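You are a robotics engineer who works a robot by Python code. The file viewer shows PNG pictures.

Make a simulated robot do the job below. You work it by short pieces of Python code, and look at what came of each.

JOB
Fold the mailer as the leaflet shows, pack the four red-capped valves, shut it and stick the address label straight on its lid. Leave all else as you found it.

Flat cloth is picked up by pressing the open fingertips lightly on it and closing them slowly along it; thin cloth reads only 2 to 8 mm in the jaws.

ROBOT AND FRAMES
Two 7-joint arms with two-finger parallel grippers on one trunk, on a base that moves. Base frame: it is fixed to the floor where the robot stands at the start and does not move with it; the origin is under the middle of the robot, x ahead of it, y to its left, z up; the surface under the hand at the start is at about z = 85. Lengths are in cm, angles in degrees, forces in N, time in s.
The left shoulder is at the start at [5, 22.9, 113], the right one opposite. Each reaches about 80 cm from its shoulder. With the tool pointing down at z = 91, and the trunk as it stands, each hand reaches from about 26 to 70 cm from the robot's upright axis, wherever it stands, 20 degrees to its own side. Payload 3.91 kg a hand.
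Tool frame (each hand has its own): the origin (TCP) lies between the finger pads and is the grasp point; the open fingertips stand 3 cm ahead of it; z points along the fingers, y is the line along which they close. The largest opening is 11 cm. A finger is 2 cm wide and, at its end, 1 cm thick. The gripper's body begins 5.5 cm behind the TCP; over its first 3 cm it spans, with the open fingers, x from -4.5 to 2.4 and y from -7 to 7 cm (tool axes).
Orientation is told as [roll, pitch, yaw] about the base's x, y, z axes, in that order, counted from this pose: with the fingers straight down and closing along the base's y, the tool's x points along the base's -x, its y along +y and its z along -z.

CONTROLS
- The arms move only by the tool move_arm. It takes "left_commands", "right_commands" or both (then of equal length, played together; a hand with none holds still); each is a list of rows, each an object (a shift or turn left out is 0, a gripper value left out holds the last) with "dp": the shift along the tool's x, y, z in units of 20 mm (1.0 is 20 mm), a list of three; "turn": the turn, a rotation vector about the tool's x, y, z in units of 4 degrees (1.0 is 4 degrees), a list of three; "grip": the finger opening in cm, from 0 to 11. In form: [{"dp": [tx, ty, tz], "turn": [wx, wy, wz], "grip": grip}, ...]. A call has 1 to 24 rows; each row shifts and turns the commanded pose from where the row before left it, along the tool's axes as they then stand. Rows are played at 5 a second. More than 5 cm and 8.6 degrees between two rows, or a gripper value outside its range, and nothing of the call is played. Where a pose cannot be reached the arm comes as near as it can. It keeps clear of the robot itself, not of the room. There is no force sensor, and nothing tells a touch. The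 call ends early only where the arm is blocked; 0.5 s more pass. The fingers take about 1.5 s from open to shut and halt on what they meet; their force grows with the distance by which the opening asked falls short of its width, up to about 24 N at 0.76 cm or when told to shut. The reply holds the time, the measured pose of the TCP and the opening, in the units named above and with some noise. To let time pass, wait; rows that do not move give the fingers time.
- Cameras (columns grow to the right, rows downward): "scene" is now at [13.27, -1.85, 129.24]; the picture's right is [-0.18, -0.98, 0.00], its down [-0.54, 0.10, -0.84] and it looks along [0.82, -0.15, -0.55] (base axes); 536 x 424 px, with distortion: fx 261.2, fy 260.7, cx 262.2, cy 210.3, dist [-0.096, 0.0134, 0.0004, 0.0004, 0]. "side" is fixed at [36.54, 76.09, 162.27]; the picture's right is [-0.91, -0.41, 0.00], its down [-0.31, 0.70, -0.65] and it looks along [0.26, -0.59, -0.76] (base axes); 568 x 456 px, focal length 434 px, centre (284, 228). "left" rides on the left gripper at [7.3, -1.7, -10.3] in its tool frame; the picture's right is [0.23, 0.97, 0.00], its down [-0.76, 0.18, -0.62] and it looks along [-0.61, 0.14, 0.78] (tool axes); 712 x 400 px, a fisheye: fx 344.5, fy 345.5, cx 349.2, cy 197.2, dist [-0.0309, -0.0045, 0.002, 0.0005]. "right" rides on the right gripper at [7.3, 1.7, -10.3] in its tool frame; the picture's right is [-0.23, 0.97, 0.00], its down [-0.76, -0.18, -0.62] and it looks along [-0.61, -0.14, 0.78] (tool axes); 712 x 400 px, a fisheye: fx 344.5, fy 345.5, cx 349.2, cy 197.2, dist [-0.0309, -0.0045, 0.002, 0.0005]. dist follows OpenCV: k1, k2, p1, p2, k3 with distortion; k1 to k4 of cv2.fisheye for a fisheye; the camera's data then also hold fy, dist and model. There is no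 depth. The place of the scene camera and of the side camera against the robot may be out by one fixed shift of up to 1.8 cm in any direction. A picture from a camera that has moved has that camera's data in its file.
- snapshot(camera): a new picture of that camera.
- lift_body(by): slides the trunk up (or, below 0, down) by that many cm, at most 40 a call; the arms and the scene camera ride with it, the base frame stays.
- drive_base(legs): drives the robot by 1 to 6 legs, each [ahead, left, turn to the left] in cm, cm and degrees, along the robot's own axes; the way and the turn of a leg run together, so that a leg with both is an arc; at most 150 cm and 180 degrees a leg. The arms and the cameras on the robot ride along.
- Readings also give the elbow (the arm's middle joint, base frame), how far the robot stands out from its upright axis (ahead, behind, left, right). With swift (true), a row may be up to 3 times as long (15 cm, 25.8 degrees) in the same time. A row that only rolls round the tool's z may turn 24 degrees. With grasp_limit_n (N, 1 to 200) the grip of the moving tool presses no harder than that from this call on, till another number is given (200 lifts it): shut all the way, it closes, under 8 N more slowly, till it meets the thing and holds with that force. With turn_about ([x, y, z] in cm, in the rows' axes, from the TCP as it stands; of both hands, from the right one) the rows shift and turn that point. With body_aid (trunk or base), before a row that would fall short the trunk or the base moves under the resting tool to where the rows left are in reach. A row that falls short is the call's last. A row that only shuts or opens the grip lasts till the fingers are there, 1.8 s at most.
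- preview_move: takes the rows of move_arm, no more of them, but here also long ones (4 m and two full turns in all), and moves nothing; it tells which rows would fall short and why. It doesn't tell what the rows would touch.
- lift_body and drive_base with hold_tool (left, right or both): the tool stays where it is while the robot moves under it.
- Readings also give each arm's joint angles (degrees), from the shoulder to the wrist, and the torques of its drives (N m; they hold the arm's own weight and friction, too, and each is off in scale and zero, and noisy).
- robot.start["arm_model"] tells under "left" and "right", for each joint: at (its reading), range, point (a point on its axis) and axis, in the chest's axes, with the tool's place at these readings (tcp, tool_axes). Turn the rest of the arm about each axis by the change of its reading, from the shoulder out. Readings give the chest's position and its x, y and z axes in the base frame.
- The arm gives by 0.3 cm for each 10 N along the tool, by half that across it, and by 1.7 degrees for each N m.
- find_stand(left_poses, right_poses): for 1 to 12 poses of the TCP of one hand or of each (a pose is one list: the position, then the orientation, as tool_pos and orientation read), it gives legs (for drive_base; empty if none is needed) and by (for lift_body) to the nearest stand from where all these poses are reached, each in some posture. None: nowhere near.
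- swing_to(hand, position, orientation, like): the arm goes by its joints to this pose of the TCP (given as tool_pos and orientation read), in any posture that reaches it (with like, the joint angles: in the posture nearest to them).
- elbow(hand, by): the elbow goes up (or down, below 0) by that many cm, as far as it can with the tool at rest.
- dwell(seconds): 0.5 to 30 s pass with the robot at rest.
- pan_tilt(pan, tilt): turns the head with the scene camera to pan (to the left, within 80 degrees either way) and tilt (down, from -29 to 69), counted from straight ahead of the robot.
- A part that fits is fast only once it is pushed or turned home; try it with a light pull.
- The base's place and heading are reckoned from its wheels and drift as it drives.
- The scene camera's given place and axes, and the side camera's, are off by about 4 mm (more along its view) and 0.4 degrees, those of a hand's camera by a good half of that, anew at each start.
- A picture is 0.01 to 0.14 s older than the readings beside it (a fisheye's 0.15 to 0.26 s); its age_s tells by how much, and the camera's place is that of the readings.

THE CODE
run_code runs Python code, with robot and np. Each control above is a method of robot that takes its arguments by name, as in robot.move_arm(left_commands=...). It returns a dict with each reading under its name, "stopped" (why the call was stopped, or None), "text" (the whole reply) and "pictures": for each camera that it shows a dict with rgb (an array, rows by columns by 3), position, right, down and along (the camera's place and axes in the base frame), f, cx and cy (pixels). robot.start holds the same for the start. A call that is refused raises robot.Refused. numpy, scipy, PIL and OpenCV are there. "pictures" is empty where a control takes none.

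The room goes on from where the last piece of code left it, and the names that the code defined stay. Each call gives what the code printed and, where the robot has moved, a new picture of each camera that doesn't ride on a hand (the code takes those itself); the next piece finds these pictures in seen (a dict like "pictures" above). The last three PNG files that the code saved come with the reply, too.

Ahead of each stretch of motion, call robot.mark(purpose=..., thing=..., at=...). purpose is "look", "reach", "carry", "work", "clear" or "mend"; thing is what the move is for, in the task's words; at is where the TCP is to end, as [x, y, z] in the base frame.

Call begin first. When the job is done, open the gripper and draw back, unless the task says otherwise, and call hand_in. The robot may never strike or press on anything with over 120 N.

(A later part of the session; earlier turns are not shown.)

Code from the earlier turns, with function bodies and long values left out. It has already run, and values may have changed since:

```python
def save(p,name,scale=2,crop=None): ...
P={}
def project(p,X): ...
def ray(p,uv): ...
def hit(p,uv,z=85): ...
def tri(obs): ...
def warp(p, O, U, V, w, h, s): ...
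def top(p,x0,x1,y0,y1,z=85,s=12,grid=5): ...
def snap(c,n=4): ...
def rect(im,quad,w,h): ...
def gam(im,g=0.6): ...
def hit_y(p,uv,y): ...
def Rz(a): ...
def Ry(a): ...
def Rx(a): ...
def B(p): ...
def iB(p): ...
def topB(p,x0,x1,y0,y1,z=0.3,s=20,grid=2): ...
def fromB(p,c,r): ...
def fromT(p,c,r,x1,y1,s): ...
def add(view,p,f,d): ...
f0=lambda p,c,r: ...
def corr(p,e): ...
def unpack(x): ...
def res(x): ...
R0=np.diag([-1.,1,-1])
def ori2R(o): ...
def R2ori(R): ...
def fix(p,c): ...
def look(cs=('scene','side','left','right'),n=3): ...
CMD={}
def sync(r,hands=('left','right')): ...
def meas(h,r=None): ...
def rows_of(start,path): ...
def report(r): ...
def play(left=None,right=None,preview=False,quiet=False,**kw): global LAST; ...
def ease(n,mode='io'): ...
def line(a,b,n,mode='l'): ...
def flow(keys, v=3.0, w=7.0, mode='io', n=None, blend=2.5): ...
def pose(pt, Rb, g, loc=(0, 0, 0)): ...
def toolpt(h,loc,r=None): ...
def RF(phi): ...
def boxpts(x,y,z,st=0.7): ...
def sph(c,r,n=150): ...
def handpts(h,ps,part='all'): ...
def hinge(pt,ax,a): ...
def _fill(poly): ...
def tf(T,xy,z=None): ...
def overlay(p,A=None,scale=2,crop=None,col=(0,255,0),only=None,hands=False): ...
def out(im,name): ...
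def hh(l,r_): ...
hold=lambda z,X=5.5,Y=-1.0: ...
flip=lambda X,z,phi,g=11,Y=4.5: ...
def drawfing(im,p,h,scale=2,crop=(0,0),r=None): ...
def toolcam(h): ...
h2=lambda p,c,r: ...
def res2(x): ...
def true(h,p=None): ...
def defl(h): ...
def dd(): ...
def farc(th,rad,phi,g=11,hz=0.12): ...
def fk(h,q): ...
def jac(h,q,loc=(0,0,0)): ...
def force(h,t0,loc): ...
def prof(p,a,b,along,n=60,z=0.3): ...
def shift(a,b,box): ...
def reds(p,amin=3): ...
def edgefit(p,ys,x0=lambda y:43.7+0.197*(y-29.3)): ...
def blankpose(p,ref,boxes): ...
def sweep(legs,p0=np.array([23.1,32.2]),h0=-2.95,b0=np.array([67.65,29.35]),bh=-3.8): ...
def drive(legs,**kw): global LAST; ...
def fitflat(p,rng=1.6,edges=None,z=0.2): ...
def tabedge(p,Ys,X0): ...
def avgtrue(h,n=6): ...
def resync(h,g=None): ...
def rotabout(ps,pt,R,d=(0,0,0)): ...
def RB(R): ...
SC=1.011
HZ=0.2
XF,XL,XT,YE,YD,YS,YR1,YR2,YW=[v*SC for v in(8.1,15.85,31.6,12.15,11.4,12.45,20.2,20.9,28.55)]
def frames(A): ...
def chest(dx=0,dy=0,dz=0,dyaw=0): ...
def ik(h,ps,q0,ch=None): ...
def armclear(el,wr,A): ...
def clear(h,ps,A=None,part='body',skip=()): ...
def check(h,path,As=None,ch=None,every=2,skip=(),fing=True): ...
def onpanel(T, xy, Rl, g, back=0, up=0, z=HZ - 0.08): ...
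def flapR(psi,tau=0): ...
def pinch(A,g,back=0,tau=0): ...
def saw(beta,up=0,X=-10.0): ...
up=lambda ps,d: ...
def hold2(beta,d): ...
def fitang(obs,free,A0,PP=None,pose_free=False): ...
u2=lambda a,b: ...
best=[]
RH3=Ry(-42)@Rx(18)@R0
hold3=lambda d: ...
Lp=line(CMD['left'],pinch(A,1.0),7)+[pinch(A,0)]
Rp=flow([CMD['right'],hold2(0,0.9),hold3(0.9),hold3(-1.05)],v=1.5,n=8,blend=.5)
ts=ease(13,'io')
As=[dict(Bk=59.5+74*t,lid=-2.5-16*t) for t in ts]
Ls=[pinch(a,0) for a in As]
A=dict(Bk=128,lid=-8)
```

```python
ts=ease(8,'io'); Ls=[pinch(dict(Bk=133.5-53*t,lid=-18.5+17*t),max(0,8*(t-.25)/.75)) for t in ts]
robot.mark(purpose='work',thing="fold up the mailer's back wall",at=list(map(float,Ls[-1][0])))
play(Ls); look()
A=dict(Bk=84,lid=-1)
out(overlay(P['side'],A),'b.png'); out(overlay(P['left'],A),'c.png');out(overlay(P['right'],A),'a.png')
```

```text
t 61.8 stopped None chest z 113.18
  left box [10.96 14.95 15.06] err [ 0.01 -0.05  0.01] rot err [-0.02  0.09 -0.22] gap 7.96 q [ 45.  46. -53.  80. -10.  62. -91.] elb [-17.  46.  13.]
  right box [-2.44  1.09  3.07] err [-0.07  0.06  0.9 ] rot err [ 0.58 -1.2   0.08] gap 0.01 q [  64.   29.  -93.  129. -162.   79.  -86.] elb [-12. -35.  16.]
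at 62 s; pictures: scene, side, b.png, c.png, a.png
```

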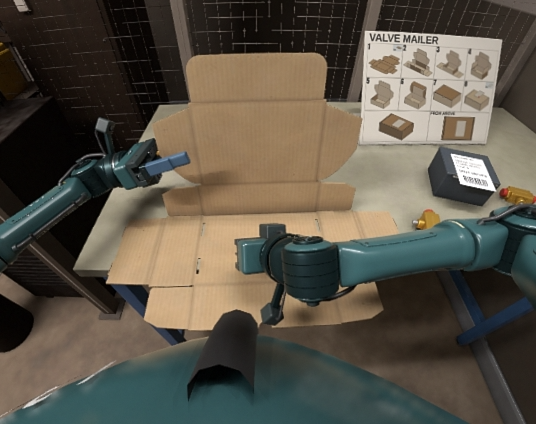

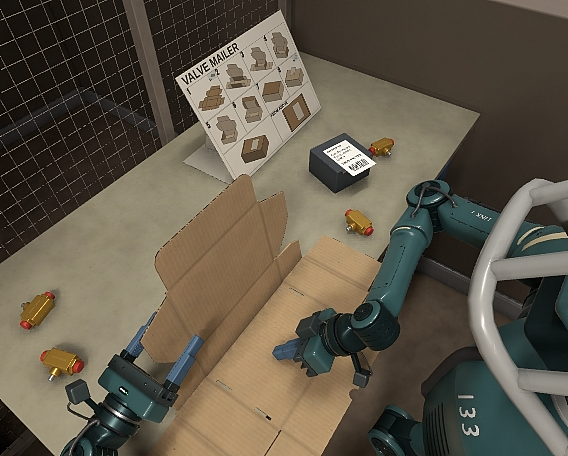

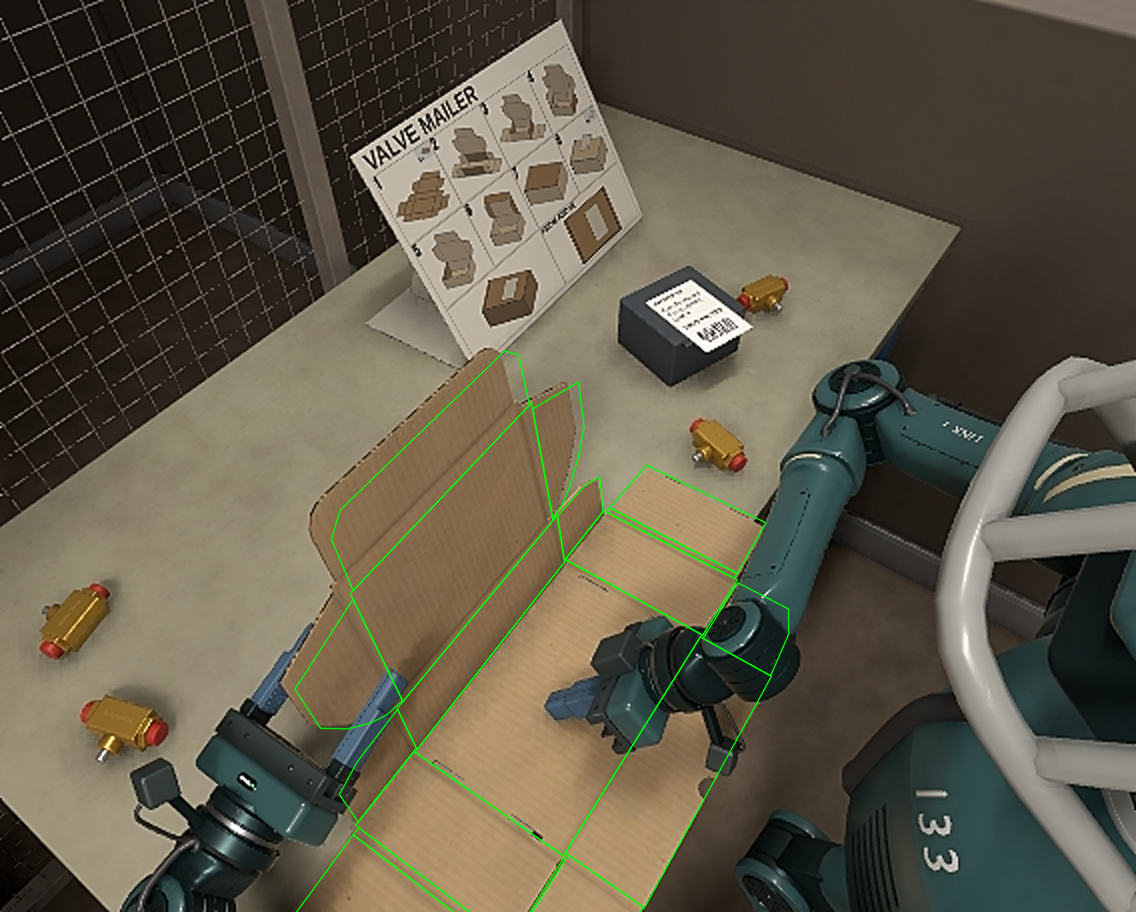

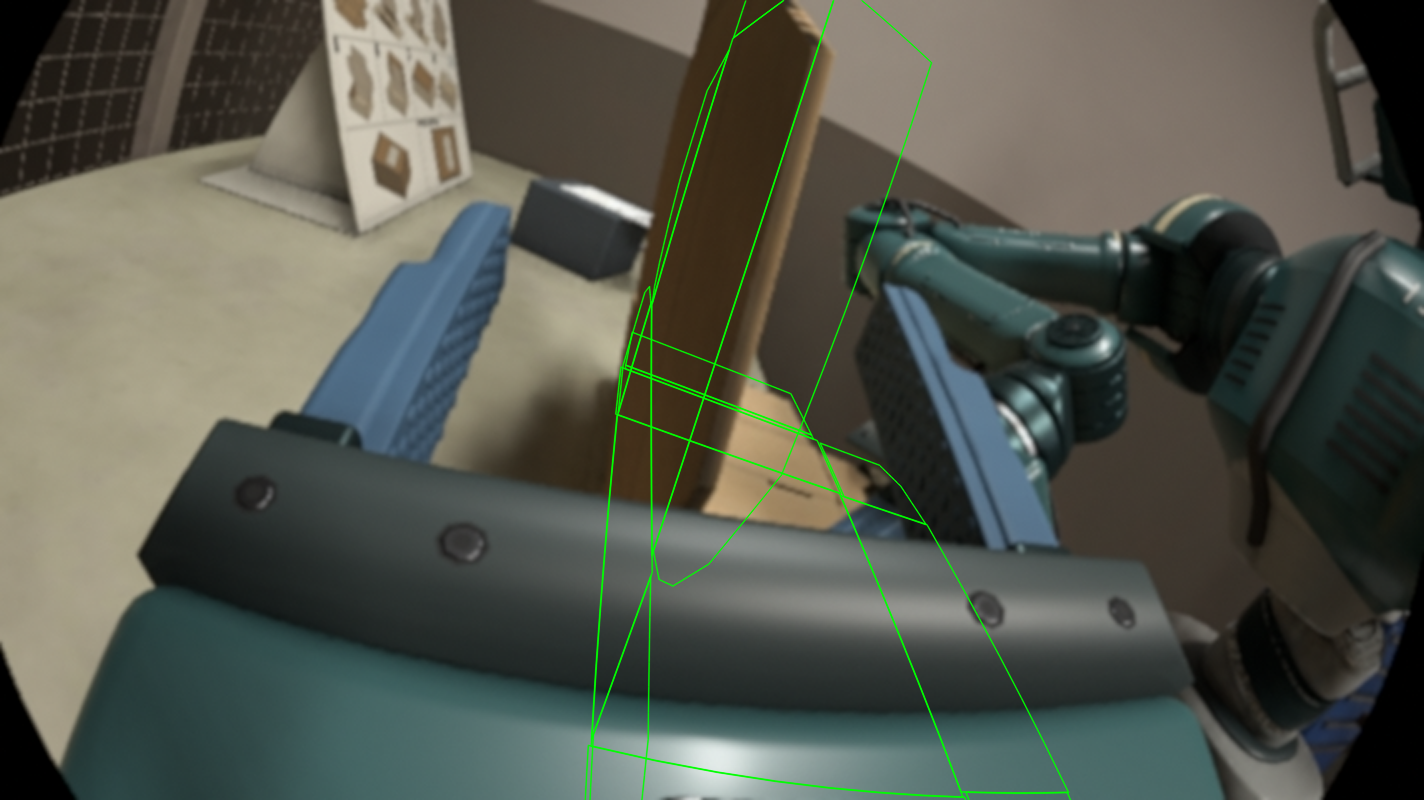

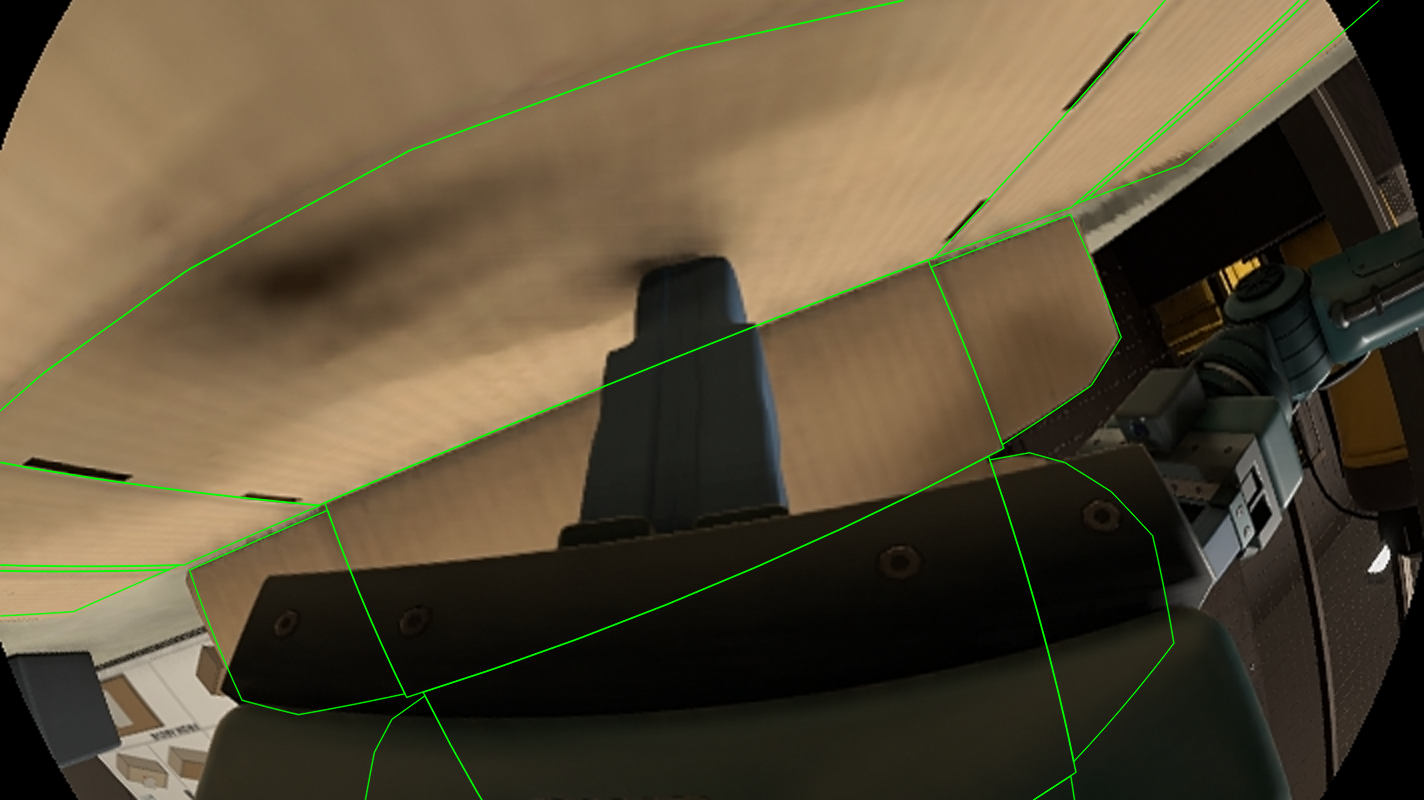

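```python
A=dict(Bk=82.5,lid=-3.5)
Lp=line(CMD['left'],pinch(A,0.8),5)+[pinch(A,0)]
ts=ease(10,'io'); Ls=[pinch(dict(Bk=82.5+57.5*t,lid=-3.5-16*t),0) for t in ts]
print(clear('left',Ls[-1],dict(Bk=134,lid=-8)),hh(Ls[-1],CMD['right']),clear('right',CMD['right'],dict(Bk=135,lid=-7)))
robot.mark(purpose='work',thing="fold up the mailer's back wall",at=list(map(float,Ls[-1][0])))
play(Lp+Ls); look(['right','scene']); Pa=dict(P)
out(overlay(P['right'],dict(Bk=133,lid=-8)),'c.png')
ts=ease(8,'io'); Ls=[pinch(dict(Bk=140-53*t,lid=-19.5+16*t),max(0,5*(t-.4)/.6)) for t in ts]
play(Ls); look()
A=dict(Bk=89,lid=-3.5)
out(overlay(P['side'],A),'b.png'); out(overlay(P['right'],A),'a.png')
```

```text
r2L 1.9 tab 1.8 7.0 lid 1.9 tab 3.2
t 66.6 stopped None chest z 113.2
  left box [-1.65 15.12 12.07] err [-0.22  0.12  0.52] rot err [-0.21 -1.17  0.16] gap 0.35 q [  25.   54.  -42.  100.  -18.   65. -134.] elb [-25.  49.  11.]
  right box [-2.3   1.14  3.05] err [0.07 0.12 0.88] rot err [ 0.66 -1.3   0.15] gap 0.01 q [  64.   29.  -93.  129. -162.   78.  -86.] elb [-12. -35.  16.]
t 68.7 stopped None chest z 113.16
  left box [ 9.62 14.98 15.37] err [ 0.12 -0.02  0.13] rot err [ 0.14  0.02 -0.23] gap 5.02 q [ 43.  47. -51.  84. -11.  62. -95.] elb [-18.  47.  13.]
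  right box [-2.29  1.13  3.05] err [0.08 0.11 0.88] rot err [ 0.73 -1.1   0.22] gap 0.01 q [  64.   29.  -93.  129. -162.   78.  -86.] elb [-12. -35.  16.]
at 69 s; pictures: scene, side, c.png, b.png, a.png
```

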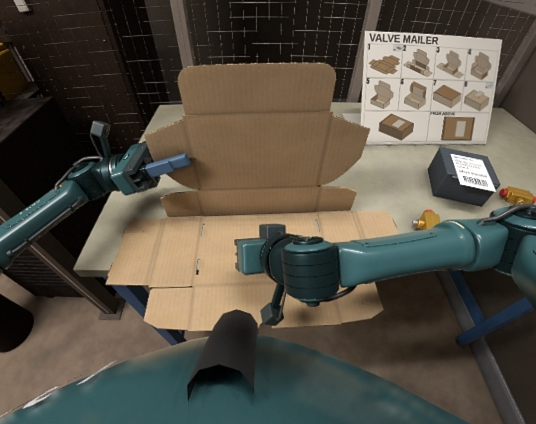

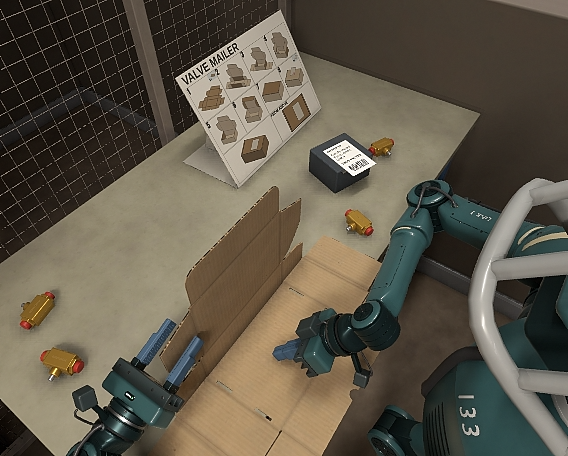

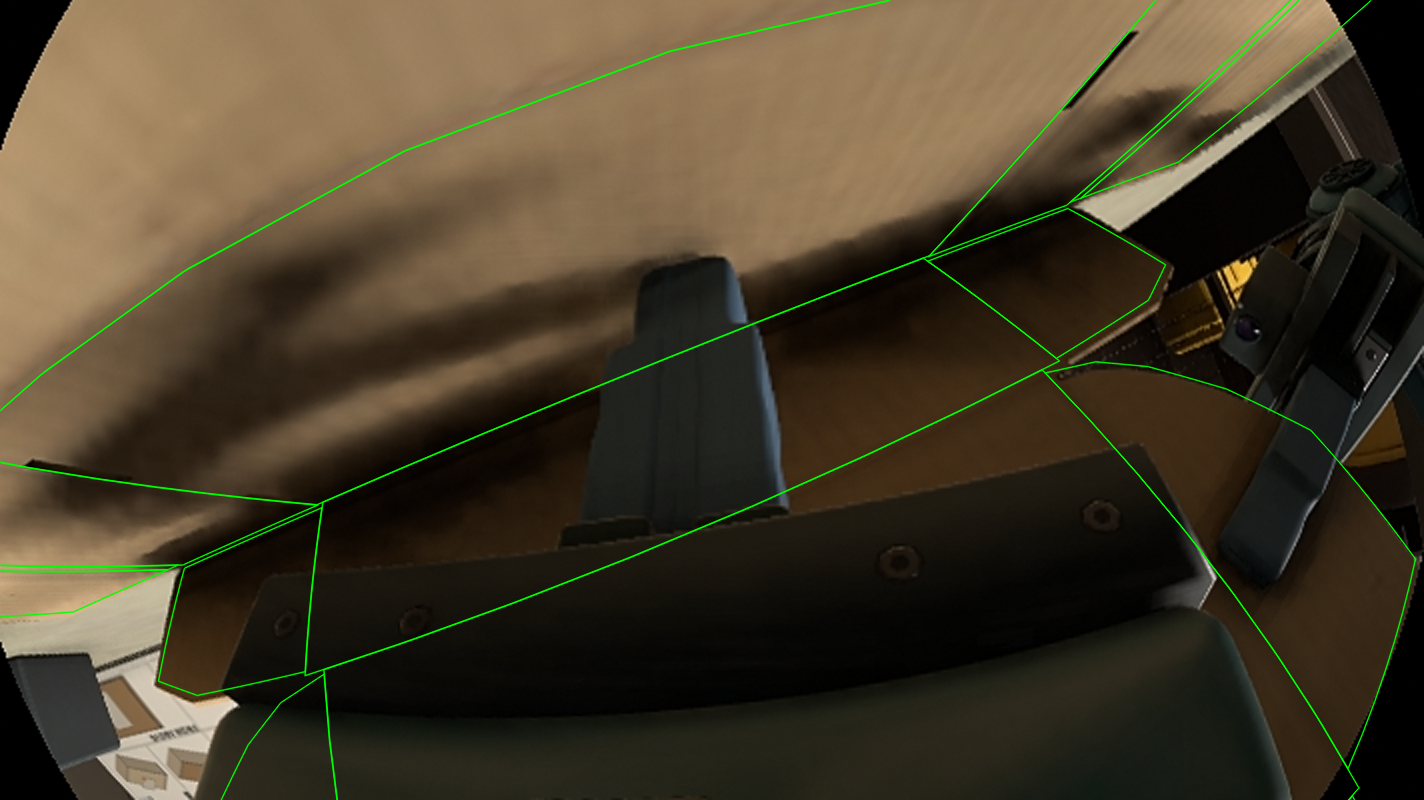

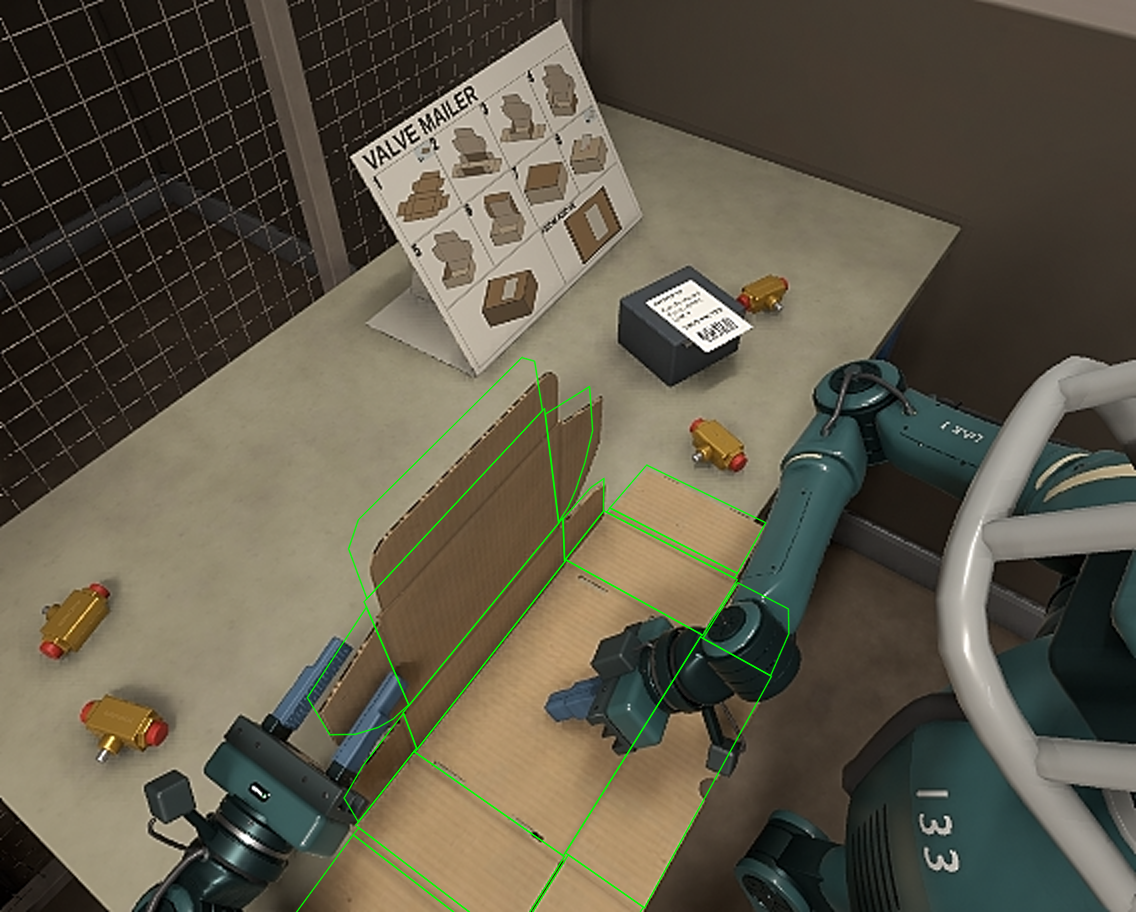

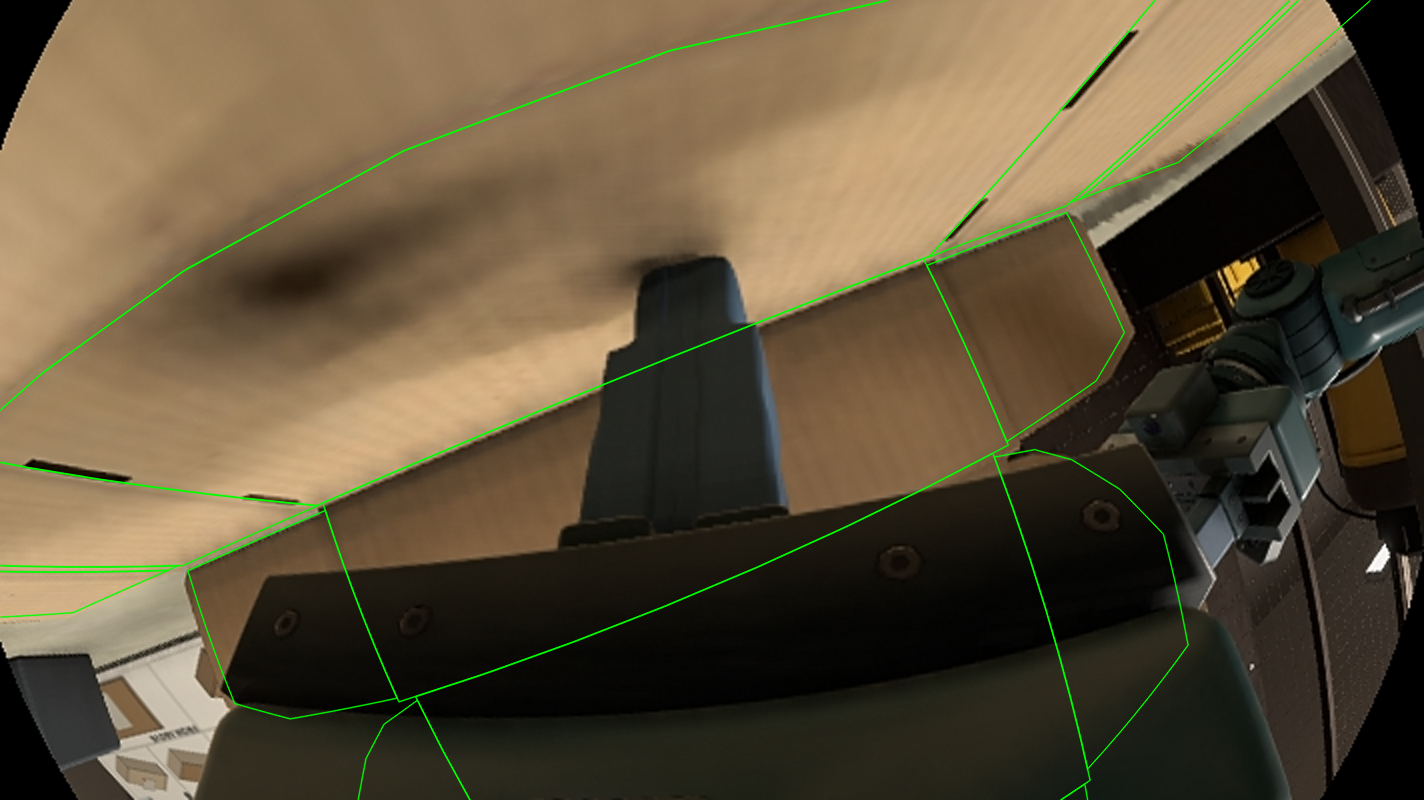

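```python
A,_=fitang([('side','tuck',(38.8*SC,-9.4*SC),u2(547,372)),('side','dL',(28.6*SC,18.3*SC),u2(322,708)),('side','dR',(28.6*SC,-18.3*SC),u2(602,397)),('right','eBL',(14.1*SC,19.9*SC),u2(1135,332)),('right','Bk',(XL-.1,YE),u2(1022,441)),('right','eBL',(8.4*SC,19.9*SC),u2(1078,214)),('right','eBR',(8.4*SC,-19.9*SC),u2(186,573)),('right','base',(4.33,12.03),u2(966,220))],['Bk','lid'],dict(Bk=90,lid=0),pose_free=True)
out(overlay(P['left'],A),'a.png'); out(overlay(P['scene'],A),'b.png')
```

```text
{'Bk': 92.0, 'lid': -1.9, 'dx': -0.3, 'dy': 0.4, 'dyaw': -0.4} res [-0.2 -0.2 -0.8  2.3  1.1 -0.7 -0.4 -2.6 -0.8 -2.1 -2.8 -2.6  0.1 -2.3 -0.8 -3.2]
at 69 s; pictures: a.png, b.png
```

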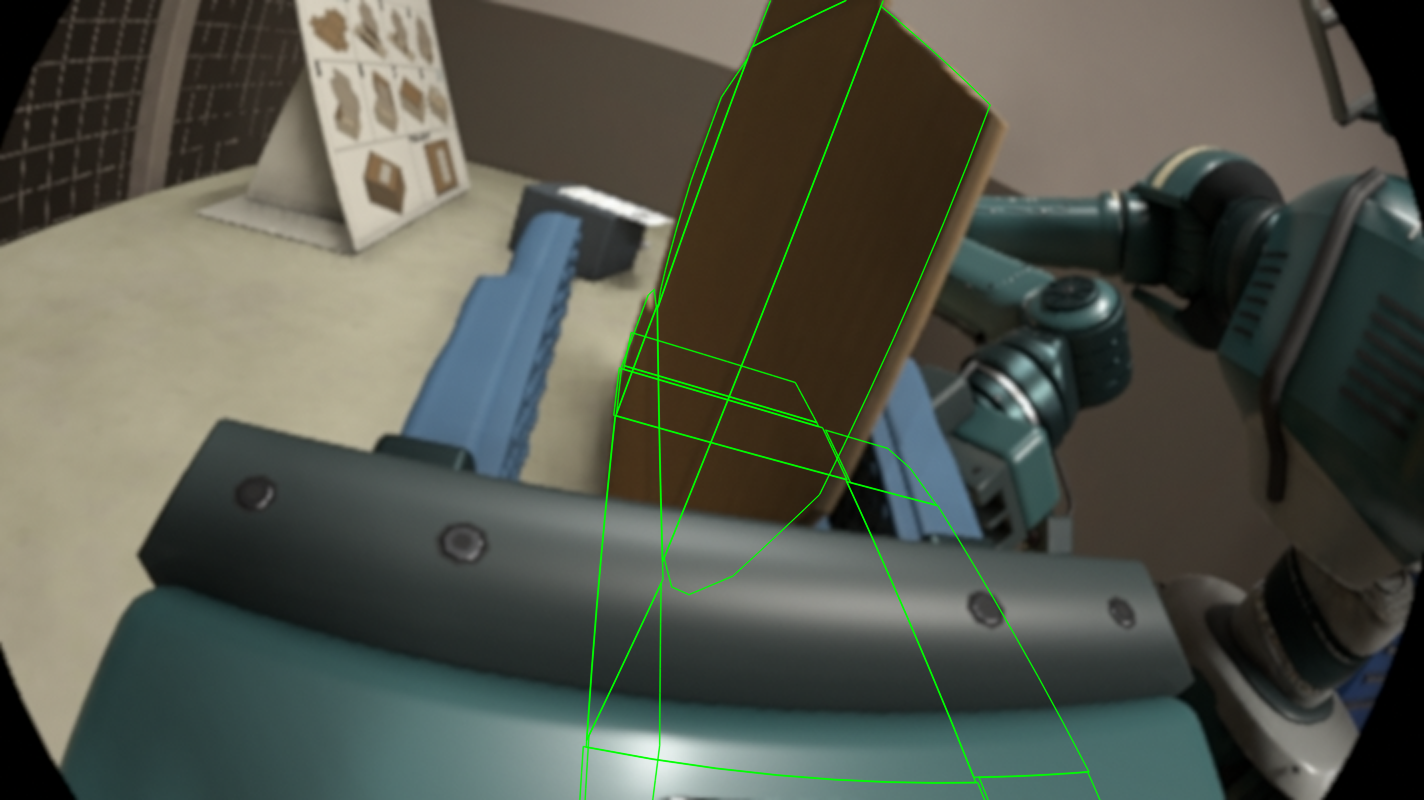

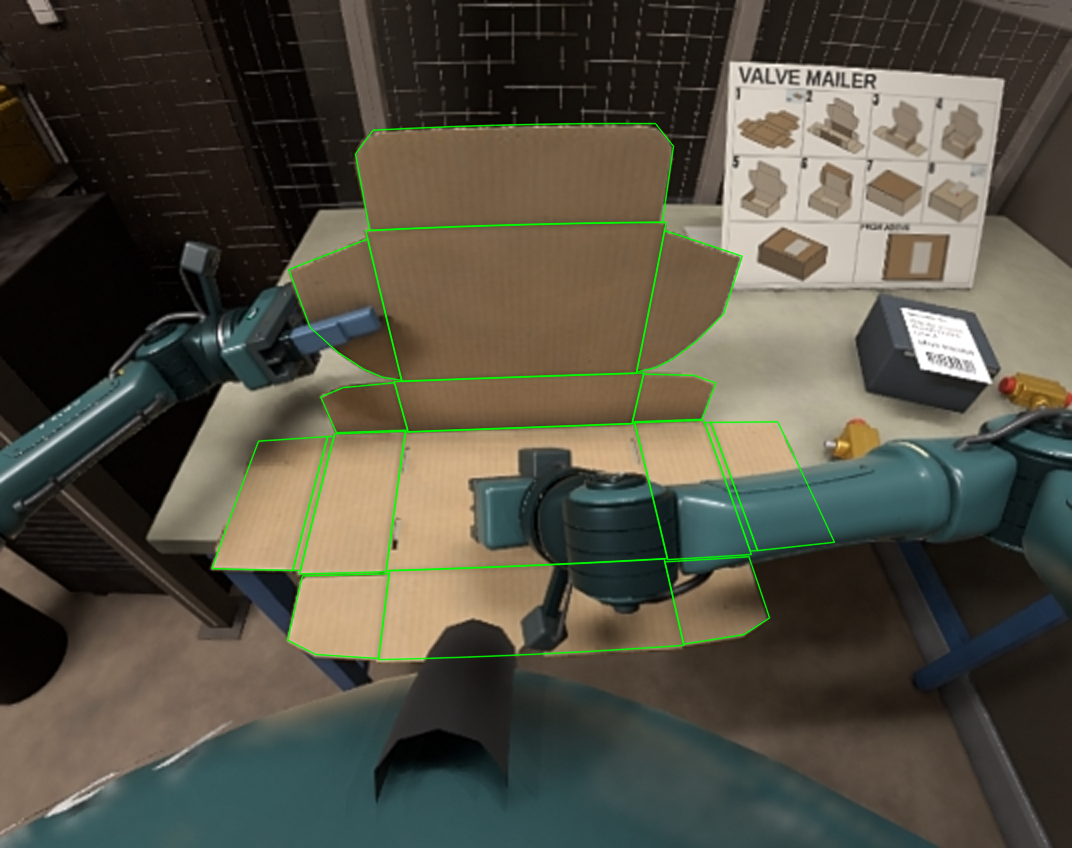

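```python
ts=ease(7,'io'); L1=[pinch(dict(Bk=87-37*t,lid=-3.5-5*t),5-3.5*min(1,2*t)) for t in ts]
L2=[pinch(dict(Bk=50+37*t,lid=-8.5+5*t),1.5+4.5*max(0,2*t-1)) for t in ts]
print(clear('left',L1[-1],dict(Bk=53,lid=-10)))
robot.mark(purpose='work',thing="set the mailer's back wall upright",at=list(map(float,L2[-1][0])))
play(L1+L2); look()
A=dict(Bk=89,lid=-3.5)
out(overlay(P['side'],A),'b.png'); out(overlay(P['left'],A),'a.png')
```

```text
dL 2.0 tab 1.5
t 72.1 stopped None chest z 112.89
  left box [ 9.44 15.02 15.35] err [-0.06  0.02  0.11] rot err [ 0.15  0.04 -0.03] gap 6.04 q [ 43.  48. -51.  84. -11.  61. -95.] elb [-18.  46.  13.]
  right box [-2.29  1.14  3.05] err [0.08 0.12 0.88] rot err [ 0.73 -1.1   0.22] gap 0.01 q [  64.   29.  -93.  130. -162.   78.  -86.] elb [-12. -35.  16.]
at 72 s; pictures: scene, side, b.png, a.png
```

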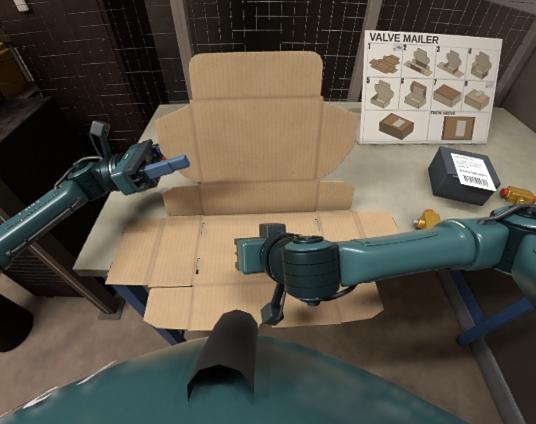

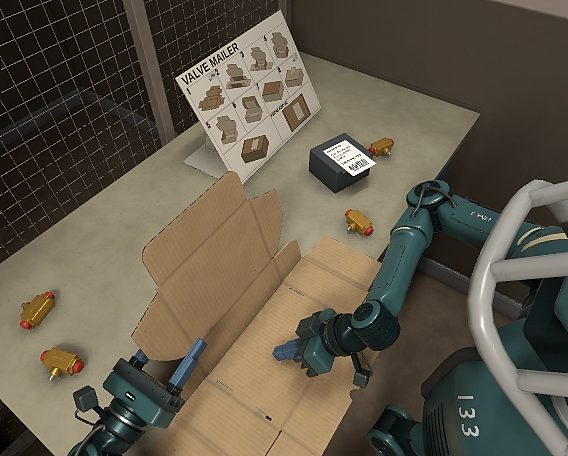

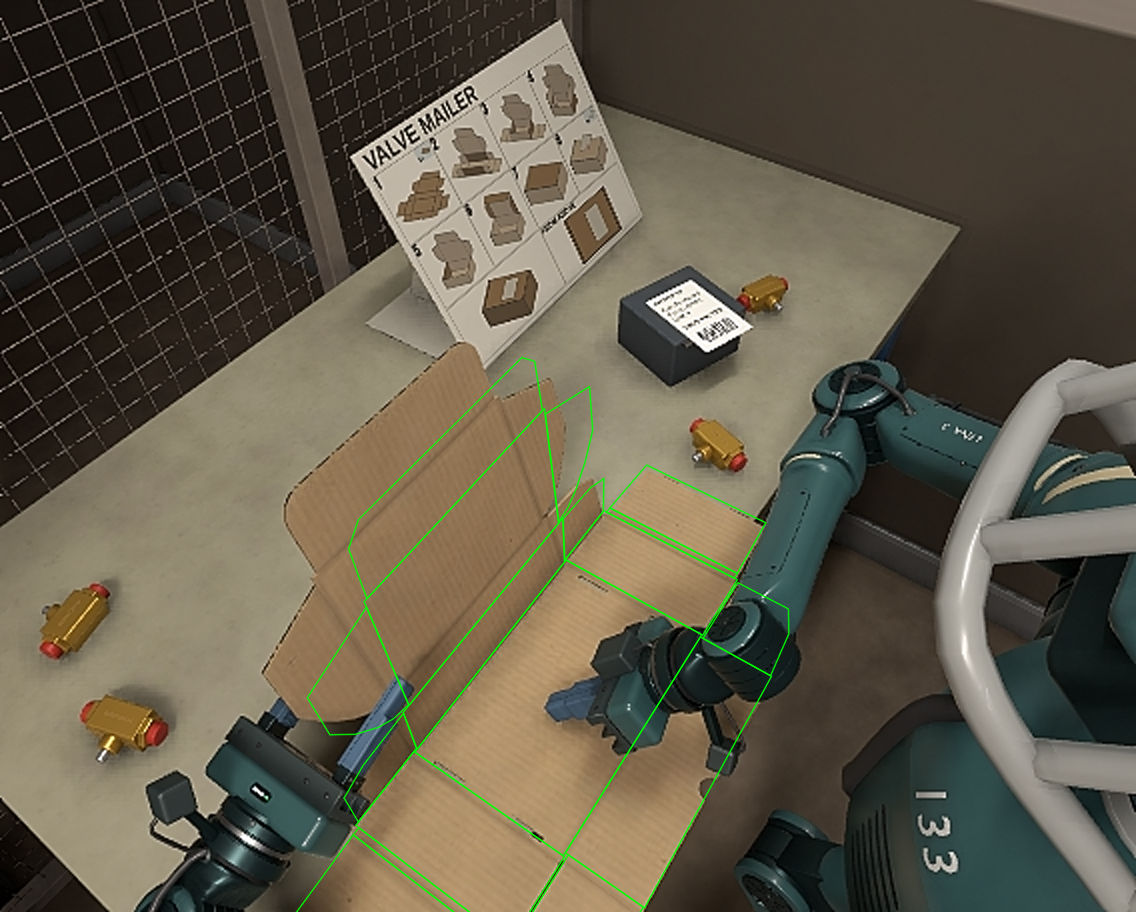

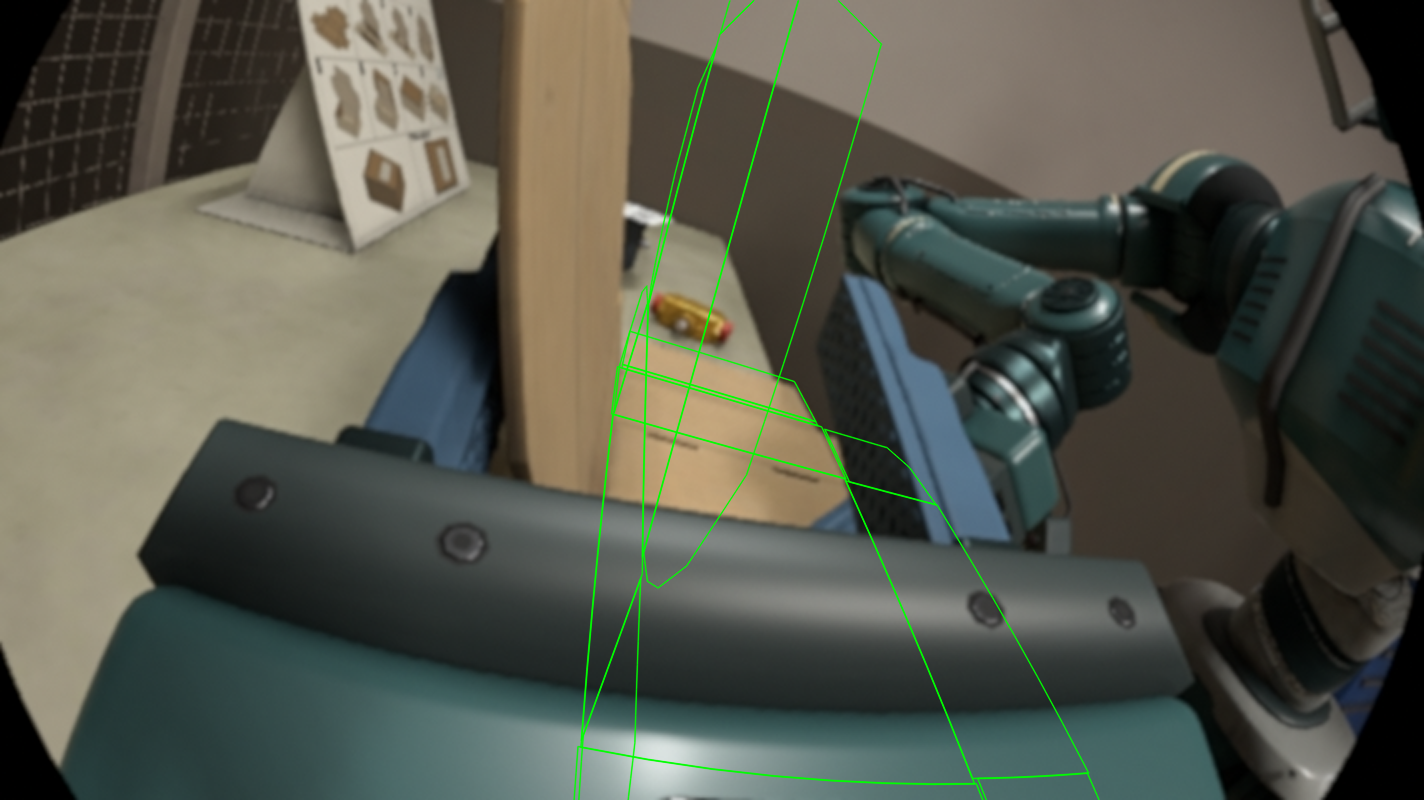

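```python
L1=line(CMD['left'],pinch(dict(Bk=91,lid=-3.5),1.6),4,'io')
L2=line(L1[-1],pinch(dict(Bk=87,lid=-3.5),5.5),3)
robot.mark(purpose='work',thing="set the mailer's back wall upright",at=list(map(float,L2[-1][0])))
play(L1+[L1[-1]]+L2); look()
A=dict(Bk=88,lid=-3)
out(overlay(P['side'],A),'b.png'); out(overlay(P['left'],A),'a.png'); out(overlay(P['right'],A),'c.png')
```

```text
t 74.1 stopped None chest z 112.89
  left box [ 9.45 14.98 15.25] err [-0.05 -0.02  0.01] rot err [-0.02 -0.1  -0.4 ] gap 5.56 q [ 43.  47. -51.  83. -11.  62. -94.] elb [-18.  46.  13.]
  right box [-2.29  1.14  3.05] err [0.08 0.12 0.88] rot err [ 0.73 -1.1   0.22] gap 0.01 q [  64.   29.  -93.  130. -162.   78.  -86.] elb [-12. -35.  16.]
at 74 s; pictures: scene, side, b.png, a.png, c.png
```

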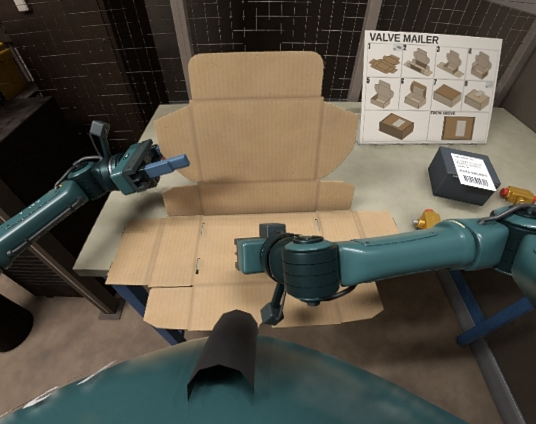

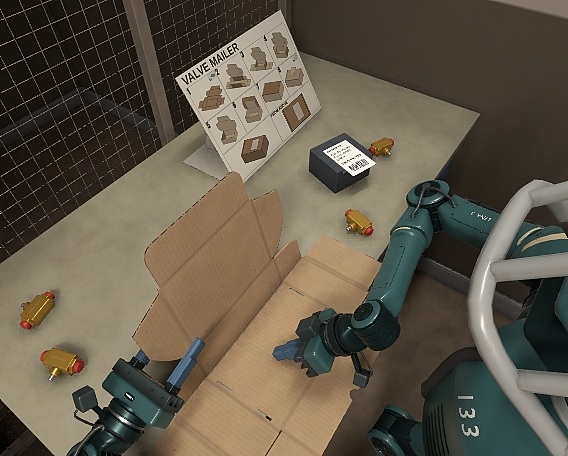

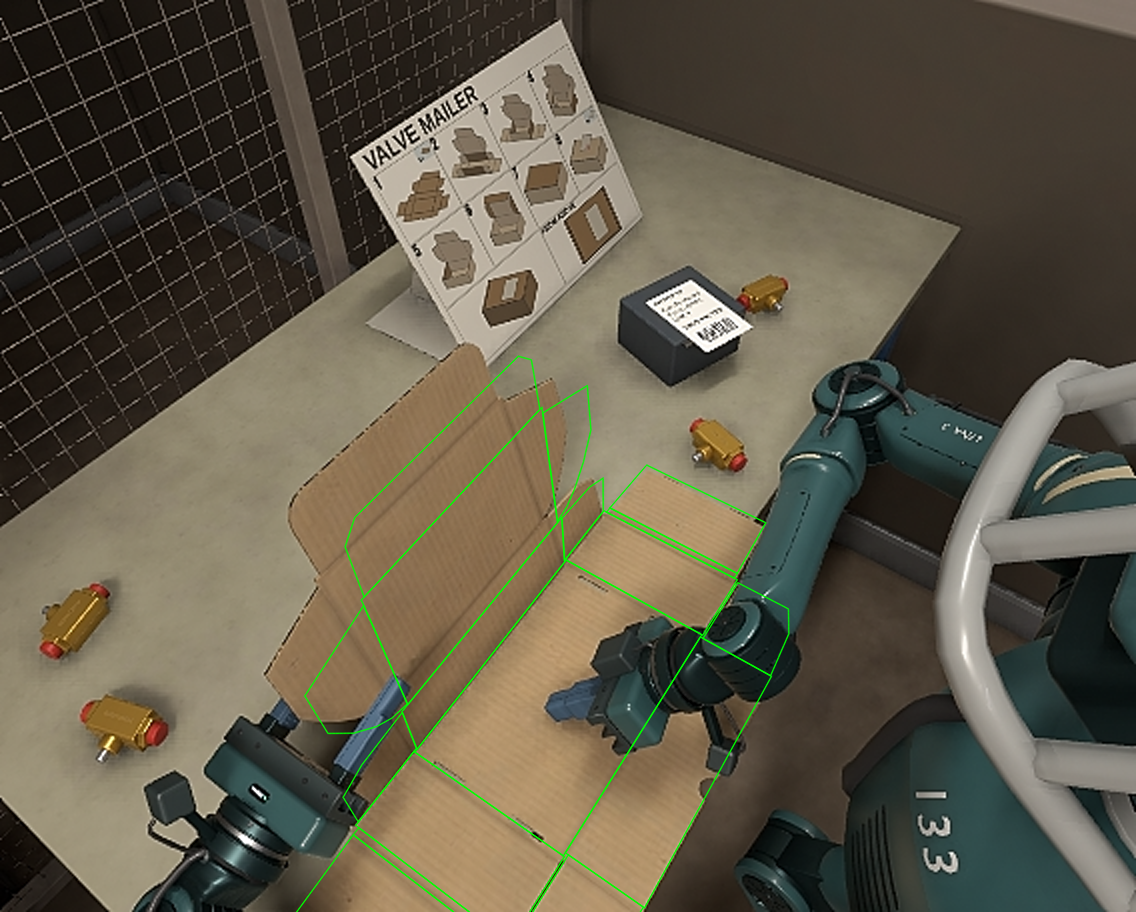

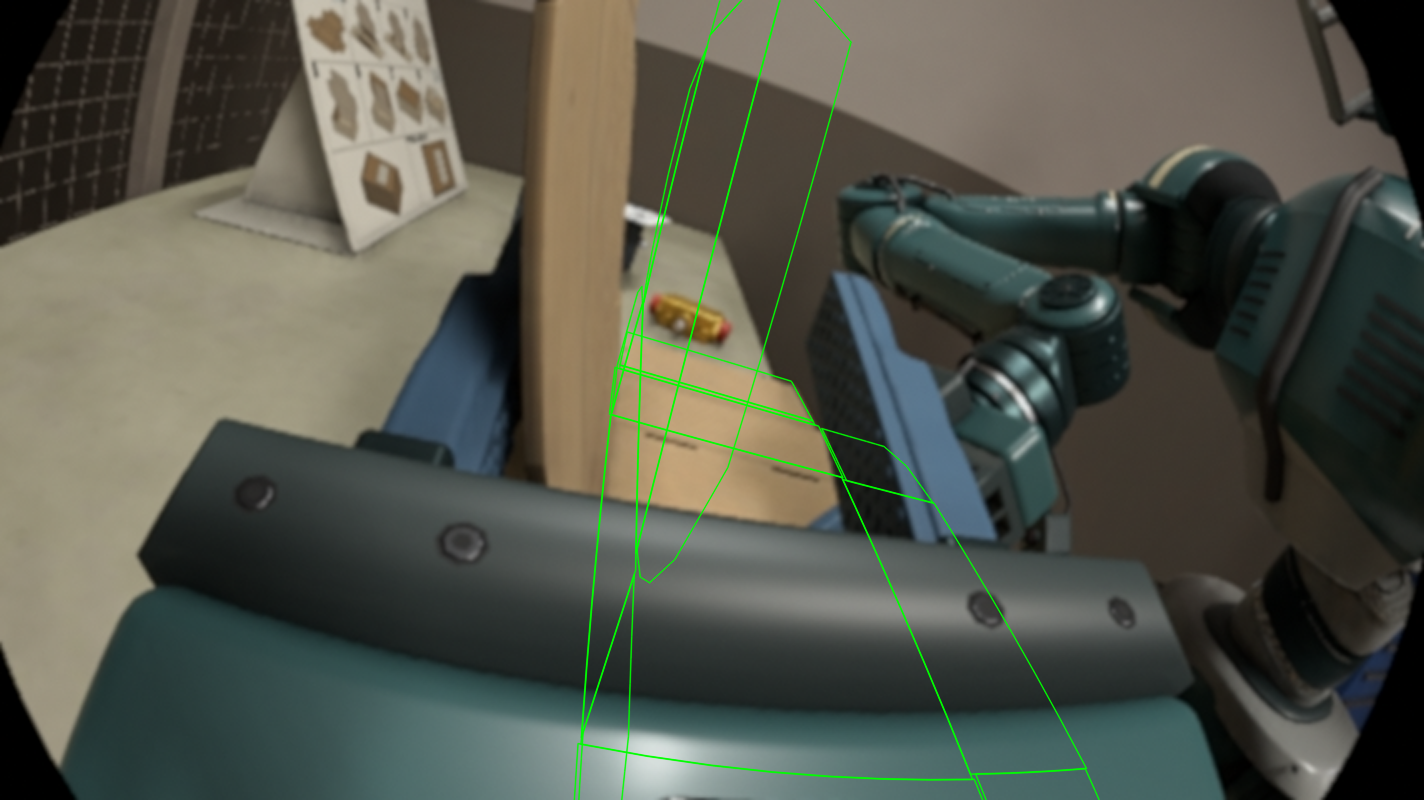

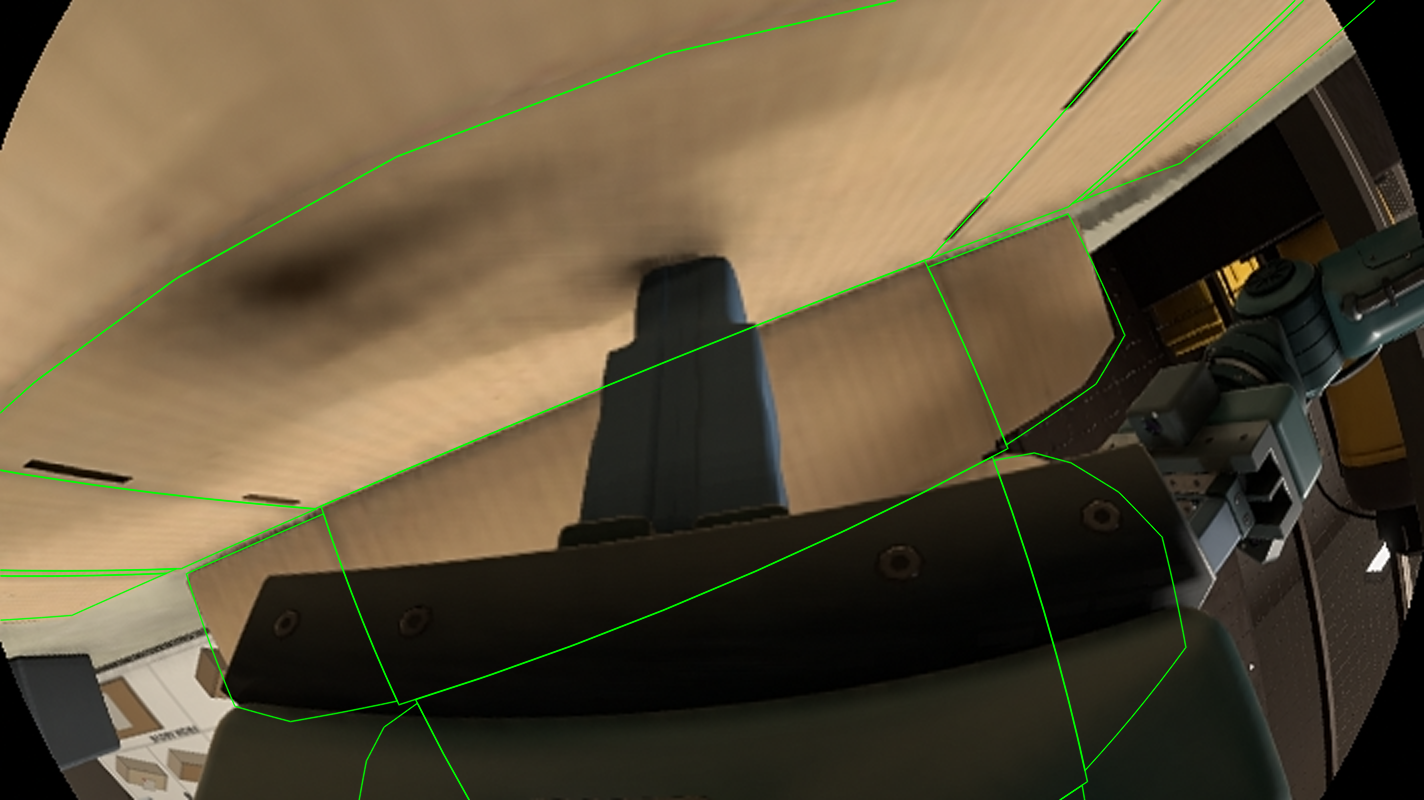

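```python
A=dict(Bk=84,lid=-3.5)
Lp=line(CMD['left'],pinch(A,0.8),4)+[pinch(A,0)]
ts=ease(10,'io'); Ls=[pinch(dict(Bk=84+52.5*t,lid=-3.5-16*t),0) for t in ts]
robot.mark(purpose='work',thing="set the mailer's back wall upright",at=list(map(float,Ls[-1][0])))
play(Lp+Ls); look(['right'])
out(overlay(P['right'],dict(Bk=130,lid=-8)),'c.png')
ts=ease(8,'io'); Ls=[pinch(dict(Bk=136.5-50*t,lid=-19.5+16*t),max(0,6*(t-.4)/.6)) for t in ts]
play(Ls); look()
A=dict(Bk=87,lid=-3)
out(overlay(P['side'],A),'b.png'); out(overlay(P['right'],A),'a.png')
```

```text
t 77.7 stopped None chest z 113.19
  left box [-0.87 15.11 12.75] err [-0.14  0.11  0.64] rot err [ 0.15 -1.23  0.17] gap 0.27 q [  27.   54.  -44.  100.  -16.   64. -131.] elb [-24.  49.  12.]
  right box [-2.29  1.14  3.05] err [0.08 0.12 0.88] rot err [ 0.73 -1.2   0.22] gap 0.01 q [  64.   29.  -93.  129. -162.   78.  -86.] elb [-13. -35.  16.]
t 79.6 stopped None chest z 113.2
  left box [ 9.73 15.14 15.16] err [ 0.09  0.14 -0.07] rot err [-0.08  0.01 -0.48] gap 5.95 q [ 43.  47. -51.  83. -11.  62. -94.] elb [-18.  46.  13.]
  right box [-2.28  1.14  3.05] err [0.09 0.12 0.88] rot err [ 0.73 -1.1   0.22] gap 0.01 q [  64.   29.  -93.  129. -162.   78.  -86.] elb [-13. -35.  16.]
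at 80 s; pictures: scene, side, c.png, b.png, a.png
```

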